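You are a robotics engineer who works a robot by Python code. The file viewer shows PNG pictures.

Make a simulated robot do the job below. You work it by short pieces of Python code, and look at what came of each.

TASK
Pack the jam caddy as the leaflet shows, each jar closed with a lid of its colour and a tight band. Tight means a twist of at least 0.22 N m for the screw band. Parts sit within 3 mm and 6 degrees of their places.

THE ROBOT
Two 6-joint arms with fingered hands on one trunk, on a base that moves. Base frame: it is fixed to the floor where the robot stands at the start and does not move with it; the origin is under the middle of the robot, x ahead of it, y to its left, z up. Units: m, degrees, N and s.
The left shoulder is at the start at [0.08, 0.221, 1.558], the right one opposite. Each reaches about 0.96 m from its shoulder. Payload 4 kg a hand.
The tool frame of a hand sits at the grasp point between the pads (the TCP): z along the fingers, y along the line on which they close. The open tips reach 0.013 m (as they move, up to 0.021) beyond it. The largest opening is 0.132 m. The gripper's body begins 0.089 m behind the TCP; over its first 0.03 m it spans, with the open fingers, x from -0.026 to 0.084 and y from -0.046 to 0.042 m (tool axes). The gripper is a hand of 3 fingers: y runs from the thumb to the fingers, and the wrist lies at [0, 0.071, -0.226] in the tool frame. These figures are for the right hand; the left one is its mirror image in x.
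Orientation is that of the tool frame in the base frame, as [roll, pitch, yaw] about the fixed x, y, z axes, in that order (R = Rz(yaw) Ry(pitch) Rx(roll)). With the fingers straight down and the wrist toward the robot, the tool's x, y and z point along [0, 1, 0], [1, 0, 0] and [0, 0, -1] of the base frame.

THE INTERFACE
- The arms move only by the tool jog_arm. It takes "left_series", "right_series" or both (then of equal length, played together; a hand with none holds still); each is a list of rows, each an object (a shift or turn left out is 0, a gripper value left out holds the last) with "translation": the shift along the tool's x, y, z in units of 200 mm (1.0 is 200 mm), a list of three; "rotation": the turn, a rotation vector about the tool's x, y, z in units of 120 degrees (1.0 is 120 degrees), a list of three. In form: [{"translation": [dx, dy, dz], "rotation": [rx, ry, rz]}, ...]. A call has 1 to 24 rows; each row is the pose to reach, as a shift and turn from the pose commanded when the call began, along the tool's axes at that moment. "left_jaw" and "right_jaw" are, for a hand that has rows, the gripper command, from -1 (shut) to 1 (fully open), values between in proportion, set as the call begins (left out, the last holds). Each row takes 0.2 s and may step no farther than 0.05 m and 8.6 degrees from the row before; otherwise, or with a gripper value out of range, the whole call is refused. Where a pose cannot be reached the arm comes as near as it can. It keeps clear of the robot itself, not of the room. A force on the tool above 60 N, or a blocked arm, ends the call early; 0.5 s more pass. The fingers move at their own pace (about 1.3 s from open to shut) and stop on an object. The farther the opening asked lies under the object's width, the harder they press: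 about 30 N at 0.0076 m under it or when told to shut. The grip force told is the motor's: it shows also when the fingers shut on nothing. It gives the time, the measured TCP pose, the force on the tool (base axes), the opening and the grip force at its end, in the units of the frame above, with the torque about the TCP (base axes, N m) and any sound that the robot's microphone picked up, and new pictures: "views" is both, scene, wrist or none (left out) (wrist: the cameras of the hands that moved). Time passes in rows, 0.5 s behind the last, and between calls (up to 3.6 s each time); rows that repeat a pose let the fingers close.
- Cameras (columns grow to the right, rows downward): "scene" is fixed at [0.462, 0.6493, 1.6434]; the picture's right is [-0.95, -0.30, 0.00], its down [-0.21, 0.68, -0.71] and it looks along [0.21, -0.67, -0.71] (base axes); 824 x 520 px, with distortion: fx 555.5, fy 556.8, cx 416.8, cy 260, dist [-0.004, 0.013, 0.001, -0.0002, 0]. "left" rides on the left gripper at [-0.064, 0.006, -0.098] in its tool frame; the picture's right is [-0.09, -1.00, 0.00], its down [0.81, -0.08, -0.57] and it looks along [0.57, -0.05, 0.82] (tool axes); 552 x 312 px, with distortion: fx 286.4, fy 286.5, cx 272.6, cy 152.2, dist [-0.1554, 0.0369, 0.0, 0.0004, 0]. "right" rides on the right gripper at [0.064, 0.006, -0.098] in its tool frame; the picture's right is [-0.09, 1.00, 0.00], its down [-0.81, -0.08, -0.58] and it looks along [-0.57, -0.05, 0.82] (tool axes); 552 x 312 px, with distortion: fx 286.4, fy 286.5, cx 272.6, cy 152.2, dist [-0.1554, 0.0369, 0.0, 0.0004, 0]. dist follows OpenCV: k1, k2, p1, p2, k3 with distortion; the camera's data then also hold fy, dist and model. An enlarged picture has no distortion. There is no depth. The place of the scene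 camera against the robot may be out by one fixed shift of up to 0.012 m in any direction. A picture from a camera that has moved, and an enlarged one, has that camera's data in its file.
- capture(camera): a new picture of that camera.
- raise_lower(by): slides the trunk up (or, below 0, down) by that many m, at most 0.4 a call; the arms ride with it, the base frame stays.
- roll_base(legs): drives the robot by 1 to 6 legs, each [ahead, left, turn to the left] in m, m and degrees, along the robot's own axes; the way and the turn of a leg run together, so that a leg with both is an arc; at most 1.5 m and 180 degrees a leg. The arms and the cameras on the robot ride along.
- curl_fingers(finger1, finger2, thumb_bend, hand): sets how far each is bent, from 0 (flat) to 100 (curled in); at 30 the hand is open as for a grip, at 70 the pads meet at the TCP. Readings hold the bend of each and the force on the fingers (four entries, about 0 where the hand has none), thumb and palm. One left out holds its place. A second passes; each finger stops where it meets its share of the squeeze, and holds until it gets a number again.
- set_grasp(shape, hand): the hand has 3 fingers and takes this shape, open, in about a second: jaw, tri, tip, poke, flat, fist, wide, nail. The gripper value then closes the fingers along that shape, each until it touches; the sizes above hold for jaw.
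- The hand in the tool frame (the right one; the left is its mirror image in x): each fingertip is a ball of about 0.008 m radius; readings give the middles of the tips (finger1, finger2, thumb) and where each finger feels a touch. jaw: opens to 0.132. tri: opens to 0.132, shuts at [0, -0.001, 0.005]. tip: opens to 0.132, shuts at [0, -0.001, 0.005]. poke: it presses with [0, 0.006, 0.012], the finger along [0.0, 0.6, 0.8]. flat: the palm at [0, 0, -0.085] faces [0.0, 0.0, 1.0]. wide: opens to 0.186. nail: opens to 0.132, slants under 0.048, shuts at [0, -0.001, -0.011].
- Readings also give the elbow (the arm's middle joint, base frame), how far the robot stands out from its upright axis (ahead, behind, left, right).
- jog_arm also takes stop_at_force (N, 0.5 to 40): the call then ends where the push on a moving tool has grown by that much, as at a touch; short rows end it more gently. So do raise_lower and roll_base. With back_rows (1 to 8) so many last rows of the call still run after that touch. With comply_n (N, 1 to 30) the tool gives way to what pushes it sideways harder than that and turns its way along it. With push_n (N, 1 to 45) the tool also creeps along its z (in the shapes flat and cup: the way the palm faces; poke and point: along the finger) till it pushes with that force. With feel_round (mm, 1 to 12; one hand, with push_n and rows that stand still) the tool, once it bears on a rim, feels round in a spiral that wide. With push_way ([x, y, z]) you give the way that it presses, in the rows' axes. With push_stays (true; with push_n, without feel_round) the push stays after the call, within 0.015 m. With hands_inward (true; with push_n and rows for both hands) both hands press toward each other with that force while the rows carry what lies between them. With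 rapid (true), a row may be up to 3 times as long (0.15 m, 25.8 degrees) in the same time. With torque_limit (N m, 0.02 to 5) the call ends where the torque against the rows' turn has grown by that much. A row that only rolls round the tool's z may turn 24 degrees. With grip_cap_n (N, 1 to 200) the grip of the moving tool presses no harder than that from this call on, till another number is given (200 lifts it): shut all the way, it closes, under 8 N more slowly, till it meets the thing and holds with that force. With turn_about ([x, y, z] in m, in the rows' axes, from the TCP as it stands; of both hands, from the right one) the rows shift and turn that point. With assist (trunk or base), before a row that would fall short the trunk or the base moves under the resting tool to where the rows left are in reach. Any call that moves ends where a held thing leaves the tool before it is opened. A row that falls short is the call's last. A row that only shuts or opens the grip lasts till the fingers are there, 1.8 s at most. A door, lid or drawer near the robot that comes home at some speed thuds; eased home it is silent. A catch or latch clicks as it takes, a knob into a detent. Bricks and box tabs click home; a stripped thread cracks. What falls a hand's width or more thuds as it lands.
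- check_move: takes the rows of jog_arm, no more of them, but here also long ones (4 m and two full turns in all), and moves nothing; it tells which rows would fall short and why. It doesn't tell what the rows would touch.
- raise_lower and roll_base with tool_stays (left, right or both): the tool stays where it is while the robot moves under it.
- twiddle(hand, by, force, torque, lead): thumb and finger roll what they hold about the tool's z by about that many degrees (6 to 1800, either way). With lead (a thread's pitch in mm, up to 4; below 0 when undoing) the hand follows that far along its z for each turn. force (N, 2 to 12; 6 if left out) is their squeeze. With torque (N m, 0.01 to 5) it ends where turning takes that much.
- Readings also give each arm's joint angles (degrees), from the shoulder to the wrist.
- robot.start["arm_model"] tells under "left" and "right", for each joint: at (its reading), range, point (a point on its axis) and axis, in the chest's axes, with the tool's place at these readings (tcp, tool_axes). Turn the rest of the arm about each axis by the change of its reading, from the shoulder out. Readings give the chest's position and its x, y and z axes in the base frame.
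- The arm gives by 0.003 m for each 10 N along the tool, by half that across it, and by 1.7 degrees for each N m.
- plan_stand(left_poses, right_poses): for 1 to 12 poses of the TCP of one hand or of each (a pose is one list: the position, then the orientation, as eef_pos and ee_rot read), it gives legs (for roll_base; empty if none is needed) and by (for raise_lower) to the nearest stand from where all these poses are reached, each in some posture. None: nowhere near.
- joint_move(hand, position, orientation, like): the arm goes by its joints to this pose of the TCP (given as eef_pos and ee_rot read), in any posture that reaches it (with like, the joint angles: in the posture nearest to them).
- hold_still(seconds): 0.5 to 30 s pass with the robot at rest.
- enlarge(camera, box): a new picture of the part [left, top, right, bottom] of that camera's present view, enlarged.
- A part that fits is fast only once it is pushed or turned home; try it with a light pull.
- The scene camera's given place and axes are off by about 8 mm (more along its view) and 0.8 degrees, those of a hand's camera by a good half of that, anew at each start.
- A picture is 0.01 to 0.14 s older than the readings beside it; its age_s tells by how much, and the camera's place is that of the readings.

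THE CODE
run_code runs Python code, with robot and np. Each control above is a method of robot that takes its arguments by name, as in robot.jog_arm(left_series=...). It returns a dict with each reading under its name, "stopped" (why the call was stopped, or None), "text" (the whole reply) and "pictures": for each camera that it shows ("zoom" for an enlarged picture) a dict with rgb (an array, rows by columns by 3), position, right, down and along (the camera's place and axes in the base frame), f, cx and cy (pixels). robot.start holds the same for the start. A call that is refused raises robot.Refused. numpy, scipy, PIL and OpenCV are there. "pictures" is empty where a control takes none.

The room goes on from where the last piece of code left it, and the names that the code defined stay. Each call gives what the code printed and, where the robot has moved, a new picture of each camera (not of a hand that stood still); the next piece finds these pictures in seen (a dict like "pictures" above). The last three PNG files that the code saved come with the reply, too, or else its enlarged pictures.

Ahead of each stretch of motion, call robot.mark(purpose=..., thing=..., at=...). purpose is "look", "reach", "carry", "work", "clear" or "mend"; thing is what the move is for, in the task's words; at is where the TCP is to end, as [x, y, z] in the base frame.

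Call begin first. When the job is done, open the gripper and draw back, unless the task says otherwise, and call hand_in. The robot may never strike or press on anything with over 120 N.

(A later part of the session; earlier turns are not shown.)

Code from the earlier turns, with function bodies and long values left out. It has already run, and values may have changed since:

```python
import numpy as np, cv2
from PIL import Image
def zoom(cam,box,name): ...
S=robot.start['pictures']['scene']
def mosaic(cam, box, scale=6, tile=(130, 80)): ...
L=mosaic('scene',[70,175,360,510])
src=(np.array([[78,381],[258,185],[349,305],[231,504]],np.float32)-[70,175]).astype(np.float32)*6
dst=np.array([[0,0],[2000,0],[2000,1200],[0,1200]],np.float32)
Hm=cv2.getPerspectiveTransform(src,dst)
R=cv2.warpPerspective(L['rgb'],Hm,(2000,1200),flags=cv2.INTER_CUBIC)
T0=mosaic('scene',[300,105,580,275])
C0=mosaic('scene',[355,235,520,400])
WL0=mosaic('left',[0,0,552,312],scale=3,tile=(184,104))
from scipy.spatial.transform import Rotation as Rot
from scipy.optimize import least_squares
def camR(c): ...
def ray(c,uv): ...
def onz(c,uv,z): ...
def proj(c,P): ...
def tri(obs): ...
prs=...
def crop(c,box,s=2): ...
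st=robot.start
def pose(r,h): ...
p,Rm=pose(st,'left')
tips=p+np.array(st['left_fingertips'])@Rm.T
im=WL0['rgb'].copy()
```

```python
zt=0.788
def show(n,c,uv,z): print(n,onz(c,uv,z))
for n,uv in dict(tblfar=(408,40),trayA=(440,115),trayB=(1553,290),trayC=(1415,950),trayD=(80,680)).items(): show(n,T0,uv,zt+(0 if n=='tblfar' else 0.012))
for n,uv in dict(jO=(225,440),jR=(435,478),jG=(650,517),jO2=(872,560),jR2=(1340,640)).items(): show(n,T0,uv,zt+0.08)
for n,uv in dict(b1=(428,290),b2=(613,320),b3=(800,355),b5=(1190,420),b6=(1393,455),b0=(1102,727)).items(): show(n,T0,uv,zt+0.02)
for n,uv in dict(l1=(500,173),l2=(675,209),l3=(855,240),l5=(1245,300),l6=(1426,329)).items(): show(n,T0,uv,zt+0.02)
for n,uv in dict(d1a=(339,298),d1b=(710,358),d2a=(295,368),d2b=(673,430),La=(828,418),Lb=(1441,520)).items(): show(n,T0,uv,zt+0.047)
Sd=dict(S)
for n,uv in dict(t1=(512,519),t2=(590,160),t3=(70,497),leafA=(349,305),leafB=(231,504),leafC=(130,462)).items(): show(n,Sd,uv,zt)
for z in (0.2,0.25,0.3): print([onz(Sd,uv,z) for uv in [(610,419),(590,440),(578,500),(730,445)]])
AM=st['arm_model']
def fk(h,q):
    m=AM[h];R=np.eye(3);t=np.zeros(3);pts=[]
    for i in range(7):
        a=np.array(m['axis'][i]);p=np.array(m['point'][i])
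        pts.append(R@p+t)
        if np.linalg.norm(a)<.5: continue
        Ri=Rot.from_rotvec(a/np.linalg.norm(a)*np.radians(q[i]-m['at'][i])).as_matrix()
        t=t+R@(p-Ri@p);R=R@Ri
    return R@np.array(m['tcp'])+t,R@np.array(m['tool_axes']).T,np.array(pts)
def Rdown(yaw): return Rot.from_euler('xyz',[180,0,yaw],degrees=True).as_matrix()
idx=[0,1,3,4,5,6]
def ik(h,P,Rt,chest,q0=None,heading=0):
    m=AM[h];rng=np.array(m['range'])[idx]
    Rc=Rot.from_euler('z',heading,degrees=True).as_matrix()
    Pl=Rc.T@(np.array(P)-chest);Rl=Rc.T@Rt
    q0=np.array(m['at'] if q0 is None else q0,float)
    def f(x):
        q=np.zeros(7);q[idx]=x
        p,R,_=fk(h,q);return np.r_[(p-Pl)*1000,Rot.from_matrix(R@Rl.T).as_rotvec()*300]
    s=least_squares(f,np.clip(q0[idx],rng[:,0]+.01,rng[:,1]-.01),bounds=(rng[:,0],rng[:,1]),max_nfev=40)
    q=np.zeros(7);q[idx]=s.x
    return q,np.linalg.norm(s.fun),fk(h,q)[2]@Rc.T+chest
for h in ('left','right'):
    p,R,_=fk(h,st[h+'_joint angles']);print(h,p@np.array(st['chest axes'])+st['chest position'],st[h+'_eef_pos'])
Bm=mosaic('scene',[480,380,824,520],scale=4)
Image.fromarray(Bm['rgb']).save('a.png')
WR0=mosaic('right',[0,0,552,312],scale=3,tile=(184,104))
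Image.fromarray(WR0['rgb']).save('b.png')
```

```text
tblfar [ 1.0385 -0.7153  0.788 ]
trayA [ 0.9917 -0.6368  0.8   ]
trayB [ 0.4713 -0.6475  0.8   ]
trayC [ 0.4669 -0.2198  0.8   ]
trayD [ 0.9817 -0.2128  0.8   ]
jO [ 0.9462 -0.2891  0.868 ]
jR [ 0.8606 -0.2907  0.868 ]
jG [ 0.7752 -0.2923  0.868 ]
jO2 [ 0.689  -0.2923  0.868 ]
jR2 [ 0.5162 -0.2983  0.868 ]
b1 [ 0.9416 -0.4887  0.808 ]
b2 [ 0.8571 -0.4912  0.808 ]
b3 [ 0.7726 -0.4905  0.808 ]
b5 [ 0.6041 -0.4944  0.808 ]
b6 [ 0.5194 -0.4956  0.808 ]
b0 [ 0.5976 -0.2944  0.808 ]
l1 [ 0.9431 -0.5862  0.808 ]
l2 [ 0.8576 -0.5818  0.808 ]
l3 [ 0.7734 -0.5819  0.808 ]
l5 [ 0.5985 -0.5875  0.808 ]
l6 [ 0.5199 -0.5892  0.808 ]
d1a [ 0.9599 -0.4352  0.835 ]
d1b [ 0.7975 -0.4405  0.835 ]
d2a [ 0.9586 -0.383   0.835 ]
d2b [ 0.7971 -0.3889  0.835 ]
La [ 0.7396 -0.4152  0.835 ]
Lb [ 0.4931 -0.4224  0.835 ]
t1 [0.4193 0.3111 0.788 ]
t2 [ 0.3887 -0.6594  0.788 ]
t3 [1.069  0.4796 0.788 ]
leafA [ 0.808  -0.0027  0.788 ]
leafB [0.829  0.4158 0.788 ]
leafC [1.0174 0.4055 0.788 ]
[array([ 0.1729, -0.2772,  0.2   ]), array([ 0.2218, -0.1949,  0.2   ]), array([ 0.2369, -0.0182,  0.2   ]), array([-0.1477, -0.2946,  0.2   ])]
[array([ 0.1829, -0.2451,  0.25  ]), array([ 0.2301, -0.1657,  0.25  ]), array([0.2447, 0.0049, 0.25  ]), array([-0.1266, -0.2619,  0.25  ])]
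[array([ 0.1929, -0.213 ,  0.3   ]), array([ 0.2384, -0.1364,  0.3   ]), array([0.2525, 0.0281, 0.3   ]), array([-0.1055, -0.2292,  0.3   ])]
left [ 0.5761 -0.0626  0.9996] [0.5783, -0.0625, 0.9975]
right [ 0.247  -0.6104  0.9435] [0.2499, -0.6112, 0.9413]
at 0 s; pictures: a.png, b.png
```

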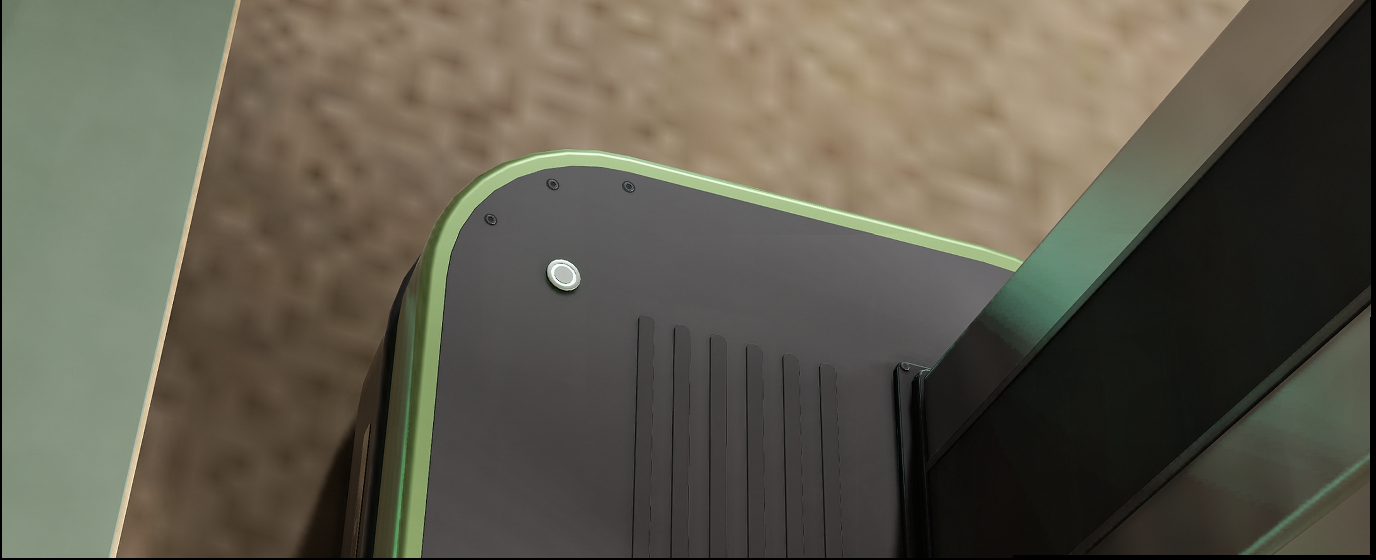

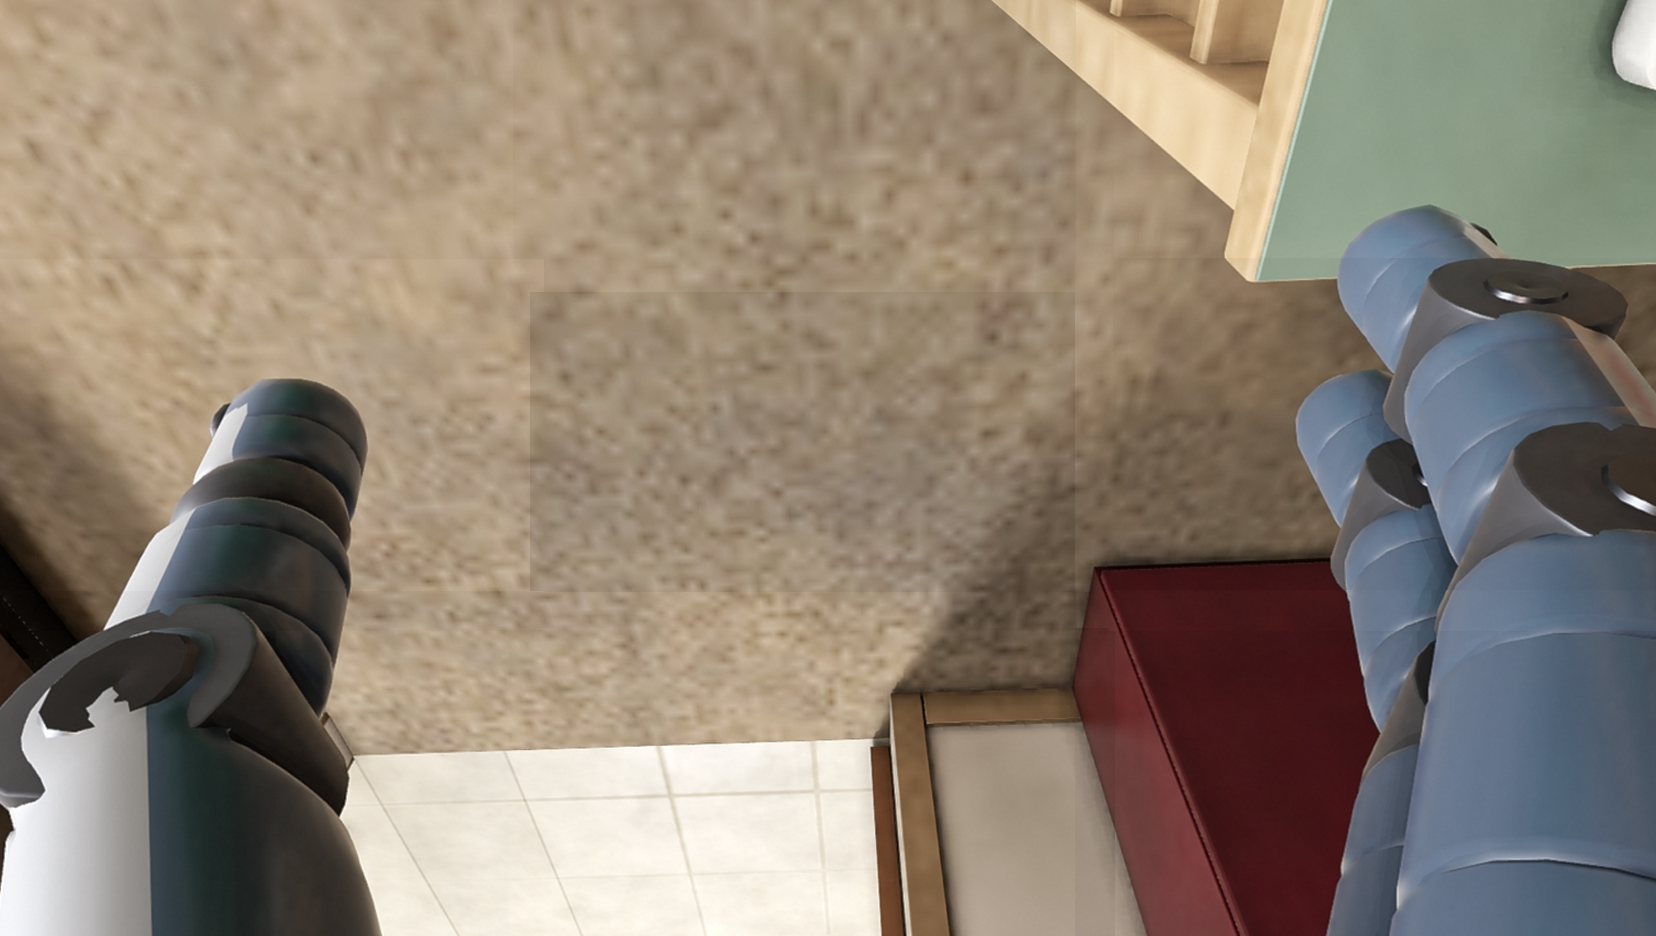

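```python
def rv(a,ang): return Rot.from_rotvec(np.array(a)/np.linalg.norm(a)*ang).as_matrix()
def rod(a,th):
    K=np.array([[0,-a[2],a[1]],[a[2],0,-a[0]],[-a[1],a[0],0]]);return np.eye(3)+np.sin(th)*K+(1-np.cos(th))*K@K
MOD={}
for h in AM:
    m=AM[h];ax=[np.array(a)/max(np.linalg.norm(a),1e-9) for a in m['axis']];pt=[np.array(a) for a in m['point']]
    R0=np.array(m['tool_axes']).T;u,_,vt=np.linalg.svd(R0);R0=u@vt
    MOD[h]=dict(ax=ax,pt=pt,R0=R0,wt=R0.T@(pt[5]-np.array(m['tcp'])),at=np.array(m['at']),rng=np.array(m['range']))
def sp1(a,p,q):
    p=p-a*(a@p);q=q-a*(a@q);return np.arctan2(a@np.cross(p,q),p@q)
def ika(h,P,Rt,chest,heading=0,flip=False):
    m=MOD[h];ax,pt=m['ax'],m['pt']
    Rc=rod([0,0,1],np.radians(heading));Pl=Rc.T@(np.array(P)-chest);Rl=Rc.T@Rt
    W=Pl+Rl@m['wt'];S_=pt[1]
    l1=np.linalg.norm(pt[3]-S_);l2=np.linalg.norm(pt[5]-pt[3]);d=np.linalg.norm(W-S_)
    c=(d*d-l1*l1-l2*l2)/(2*l1*l2)
    if abs(c)>1: return None,None
    a0=np.arccos((pt[3]-S_)@(pt[5]-pt[3])/l1/l2)
    d4=np.arccos(c)-a0
    R4=rod(ax[3],d4);w1=pt[3]+R4@(pt[5]-pt[3])-S_
    d1=sp1(ax[0],pt[5]-S_,W-S_);R1=rod(ax[0],d1)
    d2=sp1(ax[1],w1,R1.T@(W-S_));R2=rod(ax[1],d2)
    Rw=(R1@R2@R4).T@Rl@m['R0'].T
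    a5,a6,a7=ax[4],ax[5],ax[6];q=Rw@a7;k=a5@a6
    al=(k*(a6@a7)-a5@q)/(k*k-1);be=(k*(a5@q)-a6@a7)/(k*k-1);cr=np.cross(a5,a6)
    g2=max((1-al*al-be*be-2*al*be*k)/(cr@cr),0)
    s=np.sign(cr@a7)*(-1 if flip else 1)
    z=al*a5+be*a6+s*np.sqrt(g2)*cr
    d6=sp1(a6,a7,z);d5=sp1(a5,z,q)
    R7=(rod(a5,d5)@rod(a6,d6)).T@Rw;d7=sp1(a7,a6,R7@a6)
    Q=m['at']+np.degrees([d1,d2,0,d4,d5,d6,d7]);Q=(Q+180)%360-180
    el=Rc@(S_+R1@R2@(pt[3]-S_))+chest
    return Q,el
def marg(h,Q):
    if Q is None: return -99
    r=MOD[h]['rng'];return np.min(np.minimum(Q-r[:,0],r[:,1]-Q)[idx])
ch=np.array(st['chest position'])
print(ika('left',*pose(st,'left'),ch),ika('right',*pose(st,'right'),ch))
def yawmap(h,P,chest,heading=0,mg=3):
    s='';ez=9
    for y in range(-180,180,10):
        Q,el=ika(h,P,Rdown(y),chest,heading);ok=marg(h,Q)>mg
        s+='#' if ok else ('.' if Q is not None else ' ')
        if ok: ez=min(ez,el[2])
    return s+' %.2f'%ez
PT=dict(jO=(0.946,-0.289,0.86),jR2=(0.516,-0.298,0.86),b1=(0.94,-0.489,0.80),l1=(0.943,-0.586,0.81),l6=(0.52,-0.589,0.81),Ld=(0.617,-0.418,0.82),d1=(0.88,-0.437,0.82),c0=(0.62,-0.01,0.83),c1=(0.668,0.066,0.87),c2=(0.572,-0.085,0.87))
for stand in [(0,0,1.4,0),(0.1,-0.1,1.35,0),(0.2,-0.1,1.35,0),(0.2,-0.15,1.3,0),(0.22,-0.15,1.35,0),(0.22,-0.15,1.4,0)]:
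    print(stand);print('     '+'-180     -90      0        90       ')
    for n,P in PT.items(): print('%4s'%n,yawmap('right',P,np.array(stand[:3]),stand[3]))
```

```text
(array([ -26.4491,   51.7198,    0.    ,   21.5016,   17.5694, -109.455 ,   27.0951]), array([0.3653, 0.078 , 1.3572])) (array([  58.353 ,   11.9615,    0.    ,   78.5052,  -35.8093, -110.328 ,  -65.1985]), array([ 0.1414, -0.3201,  1.201 ]))
(0, 0, 1.4, 0)
     -180     -90      0        90       
  jO                                      9.00
 jR2 ########.#########................## 1.03
  b1                                      9.00
  l1                                      9.00
  l6 #####.############           ####### 1.06
  Ld #######.#############         ###### 1.06
  d1                                      9.00
  c0 ###########.#############         ## 1.06
  c1     #######..#######                 1.11
  c2 ##########..##########.............. 1.04
(0.1, -0.1, 1.35, 0)
     -180     -90      0        90       
  jO                                      9.00
 jR2 ..#######..#######.................. 0.97
  b1                                      9.00
  l1                                      9.00
  l6 #####..#########................#### 0.98
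  Ld #######..#########................## 0.98
  d1       ##.###                         1.14
  c0 ..##########..##########............ 1.00
  c1 ############..#############          1.04
  c2 ....########..#######............... 0.98
(0.2, -0.1, 1.35, 0)
     -180     -90      0        90       
  jO  ########..#######                   1.08
 jR2 ..#######..#######.................. 0.99
  b1    ####..####                        1.10
  l1        .                             9.00
  l6 ####..########.................##### 0.97
  Ld #######..########..................# 0.97
  d1 ########.###########            #### 1.03
  c0 ....#########..########............. 0.98
  c1 ....#########..#########............ 1.00
  c2 .....#######..########.............. 0.97
(0.2, -0.15, 1.3, 0)
     -180     -90      0        90       
  jO #########..#########                 1.03
 jR2 ....###........###.................. 0.93
  b1 ########.#######                     1.03
  l1   #####.######                       1.06
  l6 ####..########...................### 0.92
  Ld .#######..#######................... 0.92
  d1 ########..###########....    ....### 0.98
  c0 .....########..########............. 0.94
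  c1 .....########..#########............ 0.98
  c2 ......#######..######............... 0.93
(0.22, -0.15, 1.35, 0)
     -180     -90      0        90       
  jO #########..#########                 1.06
 jR2 ...########.#######................. 0.99
  b1  #######.#######                     1.06
  l1   #####.######                       1.09
  l6 ####..########..................#### 0.97
  Ld ########.#########.................. 0.97
  d1 ########..############..     #.##### 1.02
  c0 ....#########..#########............ 0.98
  c1 ....#########..##########........... 1.01
  c2 ......#######..#######.............. 0.97
(0.22, -0.15, 1.4, 0)
     -180     -90      0        90       
  jO   #######..#######                   1.11
 jR2 ..#########.########................ 1.04
  b1    #####.#####                       1.12
  l1      ##.###                          1.16
  l6 ####..#########................##### 1.02
  Ld ########.##########................# 1.02
  d1 ########..###########            ### 1.07
  c0 ...##########..##########........... 1.03
  c1 ..############.############......... 1.06
  c2 .....########..########............. 1.02
at 0 s; pictures: none, as the robot has not moved
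```

```python
def Rtool(yaw,tilt=0):
    return Rdown(yaw)@rod([0,1,0],np.radians(tilt))
def mA(P,R,chest,heading=0):
    Q,el=ika('right',P,R,chest,heading)
    if Q is None or Q[6]>0: return -99
    return min(marg('right',Q),Q[3]-20)
G1=[((0.617,-0.418,0.825),178.3),((0.617,-0.418,0.93),178.3),((0.62,-0.01,0.825),-96.5),((0.62,-0.01,0.93),-96.5)]
G2=[((0.88,-0.437,0.825),178),((0.88,-0.385,0.95),178),((0.616,-0.05,0.825),173.5),((0.625,0.03,0.825),173.5),((0.616,-0.05,0.92),173.5)]
G3=[((0.946,-0.289,0.86),-141.5),((0.516,-0.298,0.86),-141.5),((0.516,-0.298,0.98),-141.5),((0.668,0.066,0.87),-141.5),((0.572,-0.085,0.87),-141.5),((0.572,-0.085,0.98),-141.5),((0.588,0.075,0.98),-141.5)]
G4=G3+[((0.943,-0.586,0.81),-130),((0.94,-0.489,0.80),-130)]
import itertools
def best(G,tilt=0,n=6,xmax=0.3):
    out=[]
    for x in np.arange(0,xmax+.001,0.04):
      for y in np.arange(-0.3,0.21,0.05):
        for z in np.arange(1.25,1.59,0.05):
            m=99
            for P,yw in G:
                m=min(m,mA(P,Rtool(yw,tilt),np.array([x,y,z])))
                if m<-20:break
            out.append((round(m,1),round(x,2),round(y,2),round(z,2)))
    out.sort(reverse=True);return [tuple(map(float,o)) for o in out[:n]]
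print(ika('right',(0.7,-0.3,0.86),Rdown(-141),np.array([.2,-.1,1.35])))
for nm,G in (('G1',G1),('G2',G2),('G12',G1+G2),('G3',G3),('G4',G4)): print(nm,best(G))
for t in (-20,20):
    print(t,best(G2,t),best(G1+G2,t))
```

```text
(array([ -11.0072,    3.1524,    0.    ,  111.1757,  -34.507 ,  -92.458 , -126.3903]), array([ 0.3344, -0.3076,  0.9785]))
G1 [(40.0, 0.24, 0.05, 1.55), (38.2, 0.28, -0.0, 1.55), (36.2, 0.28, 0.05, 1.55), (36.0, 0.24, -0.0, 1.55), (35.9, 0.2, 0.05, 1.55), (34.5, 0.2, -0.0, 1.55)]
G2 [(-8.6, 0.28, 0.05, 1.5), (-10.4, 0.28, 0.1, 1.45), (-10.7, 0.28, 0.2, 1.35), (-10.9, 0.28, 0.15, 1.4), (-12.2, 0.28, -0.0, 1.5), (-14.5, 0.28, -0.05, 1.5)]
G12 [(-8.6, 0.28, 0.05, 1.5), (-10.4, 0.28, 0.1, 1.45), (-10.7, 0.28, 0.2, 1.35), (-10.9, 0.28, 0.15, 1.4), (-12.2, 0.28, -0.0, 1.5), (-14.5, 0.28, -0.05, 1.5)]
G3 [(1.7, 0.28, -0.0, 1.55), (0.9, 0.28, -0.05, 1.55), (-1.0, 0.24, -0.0, 1.5), (-1.7, 0.24, -0.05, 1.5), (-2.0, 0.2, 0.15, 1.4), (-2.3, 0.28, 0.05, 1.55)]
G4 [(-8.9, 0.24, -0.2, 1.45), (-10.7, 0.28, -0.1, 1.45), (-11.7, 0.28, -0.15, 1.45), (-12.4, 0.24, -0.1, 1.4), (-12.5, 0.28, -0.2, 1.45), (-13.5, 0.24, -0.15, 1.4)]
-20 [(14.9, 0.28, 0.2, 1.45), (12.1, 0.28, 0.15, 1.5), (11.1, 0.24, 0.2, 1.4), (9.8, 0.24, 0.15, 1.45), (9.0, 0.28, 0.2, 1.4), (8.0, 0.28, 0.15, 1.45)] [(5.9, 0.28, 0.1, 1.5), (5.7, 0.28, 0.05, 1.55), (4.7, 0.2, 0.1, 1.45), (3.6, 0.24, 0.1, 1.5), (2.5, 0.24, 0.05, 1.5), (2.4, 0.24, 0.1, 1.45)]
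20 [(-20.4, 0.28, -0.0, 1.4), (-20.8, 0.28, -0.1, 1.4), (-20.9, 0.28, -0.05, 1.4), (-20.9, 0.24, -0.2, 1.35), (-21.5, 0.28, -0.25, 1.25), (-21.6, 0.28, -0.3, 1.3)] [(-20.3, 0.28, -0.1, 1.25), (-20.4, 0.28, -0.0, 1.4), (-20.4, 0.08, -0.25, 1.3), (-20.6, 0.24, -0.25, 1.3), (-20.8, 0.28, -0.1, 1.4), (-20.8, 0.04, -0.25, 1.25)]
at 0 s; pictures: none, as the robot has not moved
```

```python
PT=dict(jO=(0.946,-0.289,0.86),jOup=(0.946,-0.289,0.98),jR2=(0.516,-0.298,0.86),jR2u=(0.516,-0.298,0.98),b1=(0.94,-0.489,0.80),l1=(0.943,-0.586,0.81),l6=(0.52,-0.589,0.81),l6u=(0.52,-0.589,0.93),Ld=(0.617,-0.418,0.82),Ldu=(0.617,-0.418,0.95),d1=(0.88,-0.437,0.82),c0=(0.62,-0.01,0.83),c0u=(0.62,-0.01,0.93),c1=(0.668,0.066,0.87),c2=(0.572,-0.085,0.87),c2u=(0.572,-0.085,0.98),c3=(0.652,-0.094,0.87))
for stand in [(0.2,-0.25,1.3,0),(0.22,-0.25,1.35,0),(0.24,-0.25,1.38,0),(0.24,-0.25,1.42,0)]:
    print(stand);print('     '+'-180     -90      0        90       ')
    for n,P in PT.items(): print('%4s'%n,yawmap('right',P,np.array(stand[:3]),stand[3]))
print(onz(WR0,(1075,690),0),onz(WR0,(1256,281),zt),onz(WR0,(1328,0),zt),onz(WR0,(1620,70),0.8))
```

```text
(0.2, -0.25, 1.3, 0)
     -180     -90      0        90       
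  jO    #######..#######                  1.05
jOup  #########..#########                1.08
 jR2 ......######..######................ 0.93
jR2u .................................... 9.00
  b1 ########..########                   1.02
  l1 ########.########                    1.03
  l6 ######..#######....................# 0.93
 l6u .................................... 9.00
  Ld ..#######..#######.................. 0.92
 Ldu ......###...###..................... 0.93
  d1 #########..##########......  .....## 0.98
  c0 .....#########..#########........... 0.97
 c0u .......#######..#######............. 0.98
  c1     ##########..##########           1.03
  c2 .......#######..#######............. 0.94
 c2u .........####...####................ 0.96
  c3 .....########..########............. 0.95
(0.22, -0.25, 1.35, 0)
     -180     -90      0        90       
  jO    #######..#######                  1.08
jOup ##########..##########               1.10
 jR2 .....#######..#######............... 0.98
jR2u .................................... 9.00
  b1  ########.########                   1.05
  l1  #######.#######                     1.06
  l6 ######.#########..................## 0.98
 l6u #...........#....................... 0.98
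  Ld .#########.########................. 0.97
 Ldu ....#####...#####................... 0.97
  d1 #########..############...   ....### 1.02
  c0 ....##########..##########.......... 1.01
 c0u ......########..########............ 1.02
  c1     ##########..##########           1.06
  c2 ......########..########............ 0.98
 c2u ........######..######.............. 1.00
  c3 .....########..#########............ 0.99
(0.24, -0.25, 1.38, 0)
     -180     -90      0        90       
  jO   ########..########                 1.09
jOup ##########..############          ## 1.11
 jR2 .....########.########.............. 1.01
jR2u .................................... 9.00
  b1 #########.########                   1.07
  l1 ########.########                    1.08
  l6 ######.#########.................### 1.02
 l6u ##.........###.....................# 1.01
  Ld .#########.#########................ 1.00
 Ldu ....#####..######................... 1.00
  d1 #########..############.........#### 1.04
  c0 ...###########..###########......... 1.03
 c0u ......########..#########........... 1.04
  c1      #########..##########           1.08
  c2 ......########..#########........... 1.01
 c2u ........######..######.............. 1.02
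  c3 ....#########..#########............ 1.02
(0.24, -0.25, 1.42, 0)
     -180     -90      0        90       
  jO     ######..######                   1.14
jOup ##########..###########              1.14
 jR2 ....#########.#########............. 1.05
jR2u .......####.....####................ 1.05
  b1   #######.######                     1.12
  l1   ######.######                      1.13
  l6 ######.##########...............#### 1.05
 l6u ######.#######....................## 1.06
  Ld ##########.##########............... 1.04
 Ldu ...#######.#######.................. 1.04
  d1 #########..############         #### 1.08
  c0 ##############..#################### 1.07
 c0u .....#########..#########........... 1.07
  c1       ########..########             1.12
  c2 .....#########..##########.......... 1.05
 c2u .......#######..#######............. 1.05
  c3 ...##########..##########........... 1.06
[ 0.6036 -1.8348  0.    ] [ 0.3805 -0.6695  0.788 ] [ 0.3837 -0.5914  0.788 ] [ 0.4565 -0.6128  0.8   ]
at 0 s; pictures: none, as the robot has not moved
```

```python
from scipy.spatial.transform import Slerp
cur=dict(st)
LOG=[]
def upd(r,quiet=False,hands=('right',)):
    global cur
    for k,v in r.items():
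        if k not in('pictures',): cur[k]=v
    LOG.append({k:v for k,v in r.items() if k not in('pictures','text')})
    if not quiet:
        print('t',r.get('time_s'),'stop',r.get('stopped'))
        for h in hands:
            print(' ',h,r[h+'_eef_pos'],r[h+'_ee_rot'],'F',r[h+'_force'],'T',r[h+'_ft_torque'],'w',r[h+'_width'],'g',r[h+'_gripper_force'],'q',r[h+'_joint angles'])
    return r
def chest(): return np.array(cur['chest position'],float)
def heading(): return cur['robot x, y, heading'][2]
def torows(h,poses,base=None):
    P0,R0=pose(cur,h) if base is None else base
    return [dict(translation=[float(x) for x in R0.T@(np.array(P)-P0)/0.2],rotation=[float(x) for x in np.degrees(Rot.from_matrix(R0.T@R).as_rotvec())/120]) for P,R in poses]
def resample(dense,dmax=0.035,amax=7.0,n=None):
    Ps=np.array([p for p,_ in dense]);Rs=Rot.from_matrix(np.array([r for _,r in dense]))
    c=np.maximum(np.linalg.norm(np.diff(Ps,axis=0),axis=1)/dmax,np.degrees((Rs[:-1].inv()*Rs[1:]).magnitude())/amax)+1e-9
    s=np.r_[0,np.cumsum(c)]
    if n is None: n=max(int(np.ceil(s[-1]+1.2)),2)
    w=np.ones(n); 
    if n>=4: w[0]=0.6;w[-1]=0.4;w[-2]=0.85
    u=np.clip(np.cumsum(w)/w.sum()*s[-1],0,s[-1])
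    sl=Slerp(s,Rs)(u).as_matrix()
    return [(np.array([np.interp(ui,s,Ps[:,k]) for k in range(3)]),sl[i]) for i,ui in enumerate(u)]
def cart(h,wps,blend=0.04,start=None):
    pts=[pose(cur,h) if start is None else start]+[(np.array(p,float),r) for p,r in wps]
    # polyline with rounded corners
    Ps=[p for p,_ in pts];Rs=Rot.from_matrix(np.array([r for _,r in pts]));sl=Slerp(np.arange(len(pts)),Rs)
    Ls=[max(np.linalg.norm(Ps[i+1]-Ps[i]),1e-6) for i in range(len(Ps)-1)]
    def lin(u): i=min(int(u),len(Ps)-2);return Ps[i]+(u-i)*(Ps[i+1]-Ps[i])
    out=[]
    for u in np.linspace(0,len(Ps)-1,60*(len(Ps)-1)+1):
        k=int(round(u));P=lin(u)
        if 0<k<len(Ps)-1:
            a=min(blend/Ls[k-1],0.5);b=min(blend/Ls[k],0.5)
            if k-a<u<k+b:
                t=0.5*(u-(k-a))/a if u<k else 0.5+0.5*(u-k)/b
                P=(1-t)**2*lin(k-a)+2*t*(1-t)*Ps[k]+t*t*lin(k+b)
        out.append((P,sl(u).as_matrix()))
    return out
def jpath(h,P,R):
    P0,R0=pose(cur,h);Rc=rod([0,0,1],np.radians(heading()))
    q0,_=ika(h,P0,R0,chest(),heading());q1,_=ika(h,P,R,chest(),heading())
    out=[]
    for u in np.linspace(0,1,61):
        p,r,_=fk(h,q0+(q1-q0)*u);U,_,V=np.linalg.svd(r);out.append([Rc@p+chest(),Rc@U@V])
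    e0=P0-out[0][0];e1=np.array(P)-out[-1][0]
    r0=Rot.from_matrix(R0@out[0][1].T).as_rotvec();r1=Rot.from_matrix(R@out[-1][1].T).as_rotvec()
    return [(p+e0*(1-u)+e1*u,Rot.from_rotvec(r0*(1-u)+r1*u).as_matrix()@r) for (p,r),u in zip(out,np.linspace(0,1,61))]
def report(h,poses,ch=None,step=1):
    for P,R in poses[::step]:
        Q,el=ika(h,P,R,chest() if ch is None else ch,heading())
        print(np.round(P,3),np.round(Rot.from_matrix(R).as_euler('xyz',degrees=True),0),None if Q is None else np.round(Q[idx]),round(marg(h,Q),1),None if el is None else np.round(el,2))
pl=resample(jpath('left',(0.39,0.12,1.0),Rdown(-5)));print(len(pl));report('left',pl,step=2)
pr=resample(jpath('right',(0.385,-0.17,1.03),Rdown(-2)));print(len(pr));report('right',pr,step=2)
print(ika('left',(0.13,0.49,1.03),Rdown(15),chest()))
for zc in (1.45,1.48,1.51):
  print(zc)
  for P,y in [((0.617,-0.418,0.82),-2),((0.617,-0.418,0.95),-2),((0.62,-0.01,0.82),83.5),((0.62,-0.01,0.91),83.5),((0.62,-0.2,0.97),30)]:
    print(ika('right',P,Rdown(y),np.array([0.24,-0.25,zc]))[0])
```

```text
16
[ 0.58  -0.061  0.991] [178.   1.  86.] [ -27.   50.   25.   16. -110.   23.] 5.3 [0.36 0.08 1.35]
[ 0.579 -0.054  0.971] [173.   3.  74.] [ -27.   43.   35.    8. -110.   10.] 4.5 [0.33 0.09 1.31]
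[ 0.57  -0.044  0.957] [169.   3.  60.] [ -27.   36.   46.    1. -111.   -3.] 3.7 [0.3  0.1  1.28]
[ 0.552 -0.027  0.949] [167.   1.  47.] [ -28.   28.   57.   -6. -112.  -17.] 2.9 [0.27 0.12 1.25]
[ 0.524 -0.004  0.948] [167.  -1.  33.] [ -28.   21.   69.  -14. -113.  -32.] 2.0 [0.23 0.14 1.22]
[0.487 0.029 0.955] [169.  -2.  20.] [ -28.   13.   82.  -23. -114.  -47.] 1.1 [0.19 0.16 1.2 ]
[0.442 0.07  0.971] [174.  -2.   7.] [ -29.    4.   95.  -32. -115.  -63.] 0.1 [0.14 0.19 1.19]
[0.399 0.111 0.994] [179.  -1.  -3.] [ -29.   -3.  106.  -39. -116.  -77.] -0.8 [0.09 0.21 1.18]
19
[ 0.269 -0.608  0.941] [178.   2.  88.] [  57.   11.   80.  -33. -110.  -60.] 4.8 [ 0.14 -0.31  1.2 ]
[ 0.328 -0.59   0.943] [168.   8.  78.] [  51.    9.   84.  -25. -110.  -42.] 5.4 [ 0.14 -0.3   1.2 ]
[ 0.381 -0.56   0.951] [159.  10.  67.] [  45.    6.   89.  -16. -109.  -23.] 6.1 [ 0.14 -0.28  1.19]
[ 0.422 -0.518  0.962] [151.   6.  55.] [  38.    3.   94.   -7. -108.   -4.] 6.7 [ 0.13 -0.26  1.19]
[ 0.449 -0.465  0.974] [149.   0.  43.] [  31.    1.   99.    2. -108.   17.] 7.4 [ 0.12 -0.24  1.19]
[ 0.46  -0.401  0.984] [151.  -6.  30.] [  24.   -2.  104.   12. -107.   37.] 8.1 [ 0.1  -0.23  1.18]
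[ 0.454 -0.333  0.994] [158. -10.  19.] [  18.   -5.  108.   21. -106.   57.] 8.7 [ 0.09 -0.22  1.18]
[ 0.435 -0.267  1.005] [167.  -9.   9.] [  12.   -7.  113.   30. -106.   75.] 9.3 [ 0.07 -0.22  1.18]
[ 0.407 -0.206  1.019] [175.  -4.   1.] [   7.  -10.  117.   37. -105.   91.] 9.8 [ 0.06 -0.22  1.18]
[ 0.385 -0.17   1.03 ] [180.   0.  -2.] [   3.  -11.  119.   42. -105.  101.] 10.2 [ 0.05 -0.22  1.18]
(array([  71.5972,  -25.4535,    0.    ,  130.4659,  -22.0812,  -71.2812, -145.8783]), array([0.041 , 0.0989, 1.204 ]))
1.45
[  3.8213 -12.5836   0.     103.6289  40.0957 -92.0818  89.381 ]
[   3.8595  -10.5055    0.      123.6687   42.8301 -108.7753  104.1952]
[-50.3781  40.8127   0.      30.3638  32.8645 -94.9351  52.6813]
[ -50.3516   34.2066    0.       57.7054   35.7011 -112.1464   64.6318]
[ -31.4738    5.2931    0.      110.4204   42.8352 -108.5113  108.3432]
1.48
[  3.8125 -11.9778   0.      98.0571  40.0857 -88.2761  86.1895]
[   3.8507  -11.7034    0.      119.588    41.7538 -104.8638  100.4908]
None
[ -50.3604   35.0596    0.       51.2054   34.5307 -107.5209   61.1864]
[ -31.4857    3.9531    0.      106.8161   41.8342 -104.8481  104.8755]
1.51
[  3.8036 -10.9738   0.      92.0428  40.2919 -84.4422  82.9566]
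[   3.8419  -12.4527    0.      115.1885   40.9709 -100.9928   97.0063]
None
[ -50.3693   36.8949    0.       42.8591   33.5676 -102.1196   57.4234]
[ -31.4977    3.0012    0.      102.8329   41.0775 -101.141   101.5309]
at 0 s; pictures: none, as the robot has not moved
```

```python
VIEWS={}
def snap(cam,name,box=None,scale=None):
    if cam=='scene': c=mosaic('scene',box,scale=scale or 6)
    else:
        c=mosaic(cam,box or [0,0,552,312],scale=scale or 3,tile=(184,104))
        c['tool']=pose(cur,cam)
    c['cam']=cam;c['state']={k:cur[k] for k in cur if k.startswith(('left_','right_','robot','chest'))}
    VIEWS[name]=c;return c
for n,c,cam in (('T0',T0,'scene'),('C0',C0,'scene'),('WL0',WL0,'left'),('WR0',WR0,'right')):
    c['cam']=cam;VIEWS[n]=c;c['state']={k:cur[k] for k in cur if k.startswith(('left_','right_','robot','chest'))}
    if cam!='scene': c['tool']=pose(cur,cam)
def save(c,name): Image.fromarray(c['rgb'] if isinstance(c,dict) else c).save(name)
pr=resample(jpath('right',(0.385,-0.17,1.03),Rdown(-2)))
pl=resample(jpath('left',(0.39,0.13,1.0),Rdown(-15)),n=len(pr))
rl,rr=torows('left',pl),torows('right',pr)
ck=robot.check_move(left_series=rl,right_series=rr);print(ck['text'])
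```

```text
every row is in reach
left fingertips at the last pose, as now bent (base frame): [[0.358, 0.063, 0.996], [0.381, 0.056, 0.996], [0.408, 0.203, 0.996]]
right fingertips at the last pose, as now bent (base frame): [[0.393, -0.243, 1.026], [0.369, -0.242, 1.026], [0.386, -0.094, 1.026]]
at 0 s; pictures: scene
```

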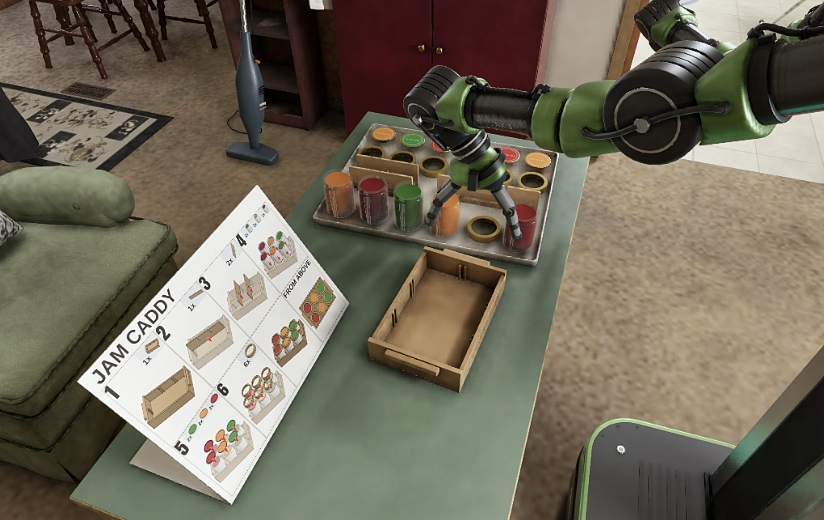

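```python
robot.mark(purpose='reach',thing='long divider (left hand withdraws from over the caddy)',at=[0.385,-0.17,1.03])
r=upd(robot.jog_arm(left_series=rl,right_series=rr,right_jaw=-0.35),hands=('left','right'))
print(r['text'])
WL1=snap('left','WL1');WR1=snap('right','WR1')
T1=snap('scene','T1',[300,105,580,275])
save(WL1,'a.png');save(T1,'b.png')
```

```text
t 5.3 stop None
  left [0.3882, 0.1299, 1.0011] [179.8, 0.0, -15.1] F [1.0, 1.1, 0.5] T [0.0, 0.01, -0.02] w 0.1318 g 0.0 q [-28.7, -7.7, 0.0, 111.5, -41.3, -109.2, -88.6]
  right [0.3826, -0.1671, 1.0326] [179.9, 0.0, -1.8] F [-1.2, -0.1, -0.2] T [0.0, 0.0, 0.03] w 0.0434 g 0.0 q [3.4, -11.3, 0.0, 120.2, 41.6, -105.4, 101.3]
time_s: 5.3
left_eef_pos: [0.3882, 0.1299, 1.0011]
left_ee_rot: [179.8, 0.0, -15.1]
left_force: [1.0, 1.1, 0.5]
left_ft_torque: [0.0, 0.01, -0.02]
left_width: 0.1318
left_gripper_force: 0.0
left_shape: jaw
left_bend: [30.0, 30.0, 30.0]
left_finger forces: [0.1, 0.0, 0.1, 0.1, 0.0, 0.1]
left_fingertips: [[-0.0118, 0.0746, 0.005], [0.0117, 0.0743, 0.0053], [-0.0003, -0.0745, 0.0038]]
left_joint angles: [-28.7, -7.7, 0.0, 111.5, -41.3, -109.2, -88.6]
left_elbow: [0.0702, 0.2268, 1.181]
right_eef_pos: [0.3826, -0.1671, 1.0326]
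right_ee_rot: [179.9, 0.0, -1.8]
right_force: [-1.2, -0.1, -0.2]
right_ft_torque: [0.0, 0.0, 0.03]
right_width: 0.0434
right_gripper_force: 0.0
right_shape: jaw
right_bend: [57.0, 57.0, 57.0]
right_finger forces: [0.1, 0.0, 0.0, 0.0, 0.1, 0.1]
right_fingertips: [[0.0121, 0.0294, 0.0051], [-0.012, 0.0291, 0.0051], [-0.0004, -0.0314, 0.0038]]
right_joint angles: [3.4, -11.3, 0.0, 120.2, 41.6, -105.4, 101.3]
right_elbow: [0.0437, -0.222, 1.1802]
left joints allow a turn about the tool's z of: [80.0, -10.0]
right joints allow a turn about the tool's z of: [70.0, -10.0]
trunk travel left (down, up): [-0.811, 0.029]
robot x, y, heading: [-0.001, -0.001, -0.0]
stands out: [0.472, 0.29, 0.318, 0.298]
chest position: [0.0016, -0.0004, 1.558]
chest axes: [[1.0, 0.0, -0.0012], [0.0, 1.0, 0.0002], [0.0012, -0.0002, 1.0]]
at 5 s; pictures: scene, right, left, a.png, b.png
```

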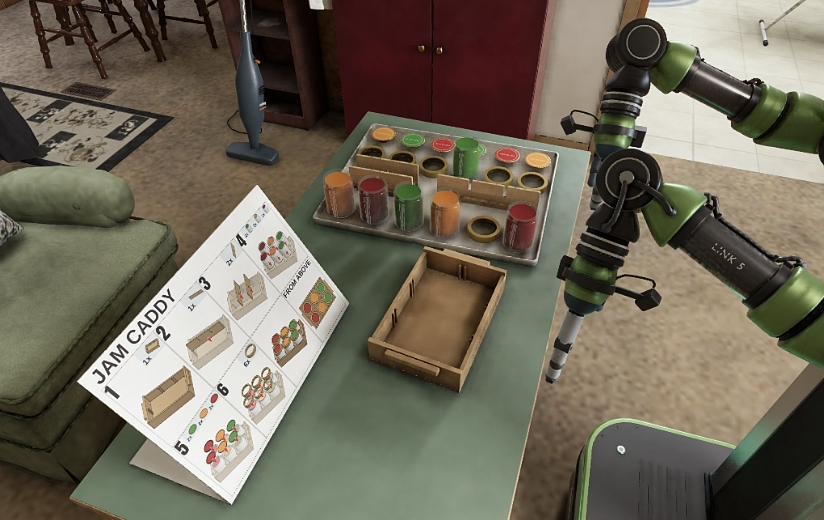

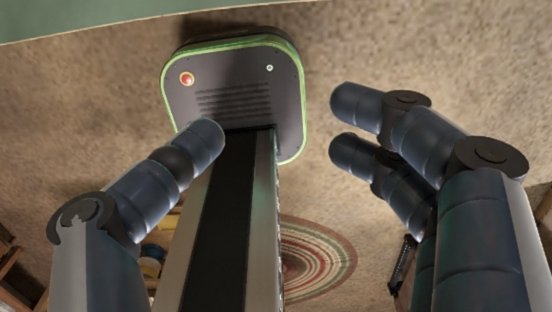

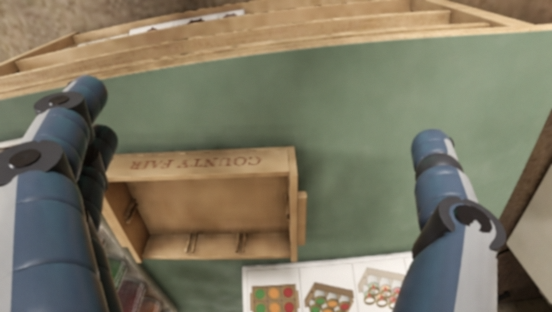

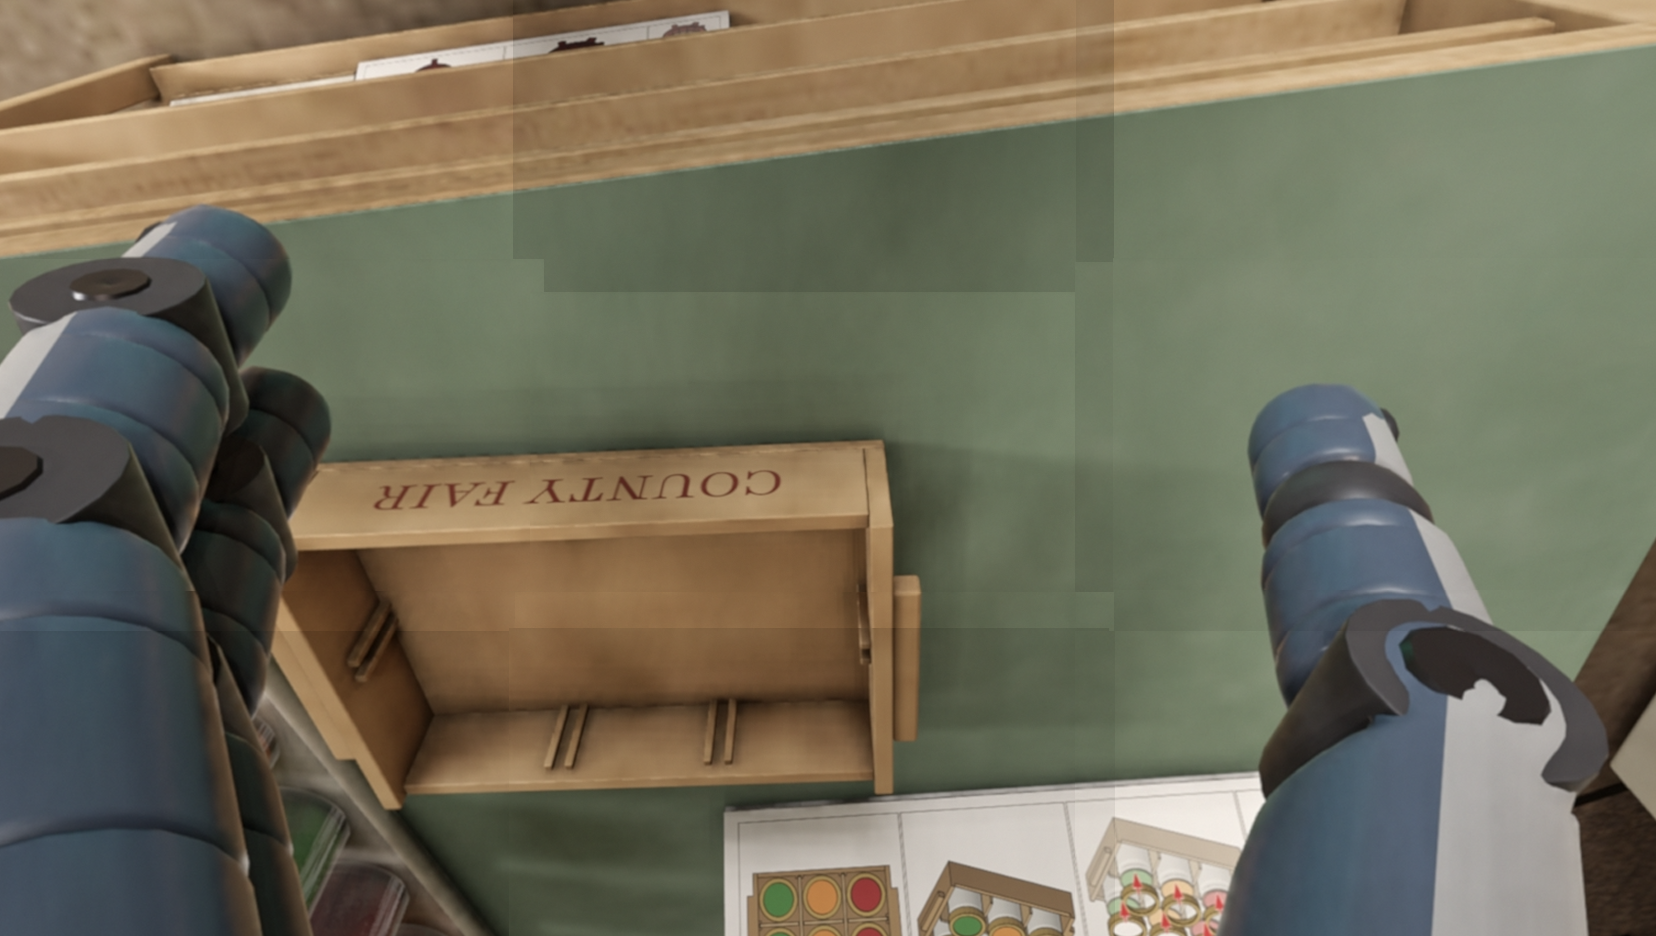

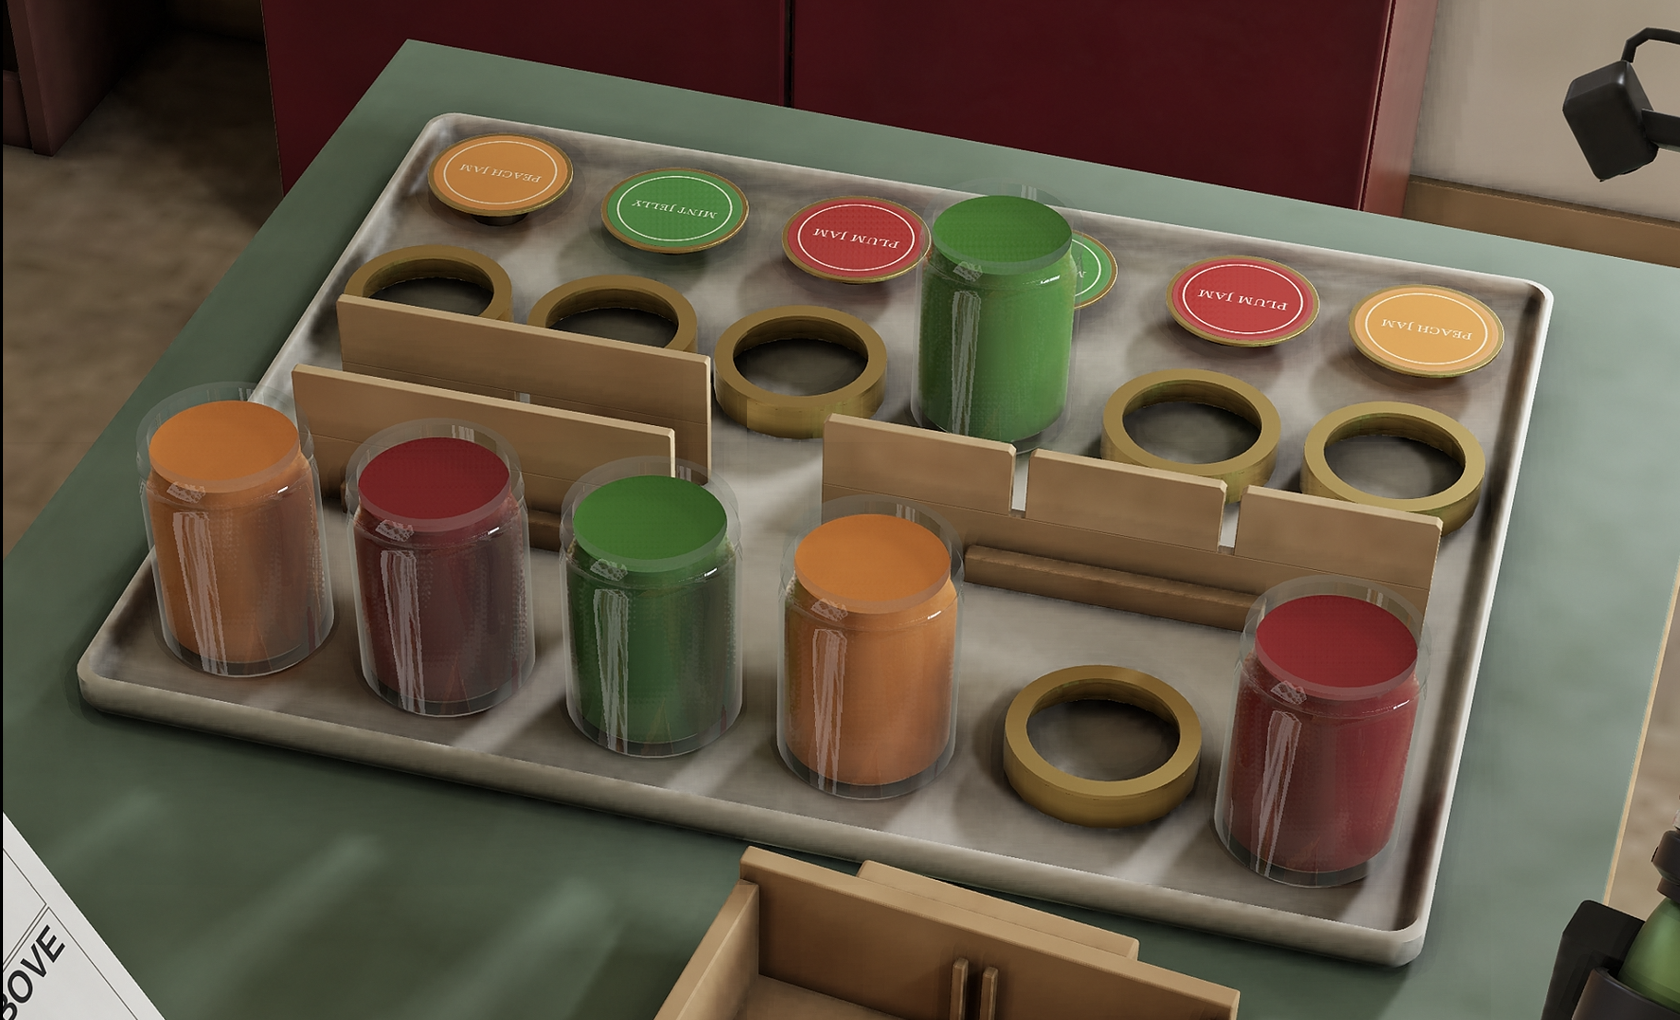

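```python
save(WR1,'a.png')
for uv in [(0,260),(540,185),(1100,120),(1650,47)]: print('edge',onz(WL1,uv,zt))
for z in (0.0,0.1,0.2,0.3,0.4): print(z,[onz(WL1,uv,z)[:2] for uv in [(165,57),(160,66),(600,8)]])
for z in (0.5,0.6,0.7): print(z,[onz(WL1,uv,z)[:2] for uv in [(0,128),(900,25),(0,177),(1200,10)]])
S1=snap('scene','S1',[500,0,824,520],scale=4);save(S1,'b.png')
```

```text
edge [ 0.3964 -0.1858  0.788 ]
edge [0.4041 0.0265 0.788 ]
edge [0.4154 0.2245 0.788 ]
edge [0.4227 0.4019 0.788 ]
0.0 [array([ 0.3877, -0.6521]), array([ 0.3956, -0.6639]), array([ 0.4253, -0.1305])]
0.1 [array([ 0.382 , -0.5797]), array([ 0.3892, -0.5904]), array([ 0.4161, -0.1056])]
0.2 [array([ 0.3762, -0.5072]), array([ 0.3827, -0.5168]), array([ 0.407 , -0.0807])]
0.3 [array([ 0.3705, -0.4348]), array([ 0.3762, -0.4433]), array([ 0.3978, -0.0558])]
0.4 [array([ 0.3647, -0.3623]), array([ 0.3698, -0.3698]), array([ 0.3886, -0.0309])]
0.5 [array([ 0.3801, -0.4256]), array([0.4206, 0.1766]), array([ 0.4093, -0.4489]), array([0.4439, 0.3611])]
0.6 [array([ 0.3708, -0.3304]), array([0.4046, 0.1708]), array([ 0.3951, -0.3498]), array([0.424 , 0.3245])]
0.7 [array([ 0.3615, -0.2352]), array([0.3885, 0.1651]), array([ 0.3809, -0.2507]), array([0.404 , 0.2879])]
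at 5 s; pictures: a.png
```

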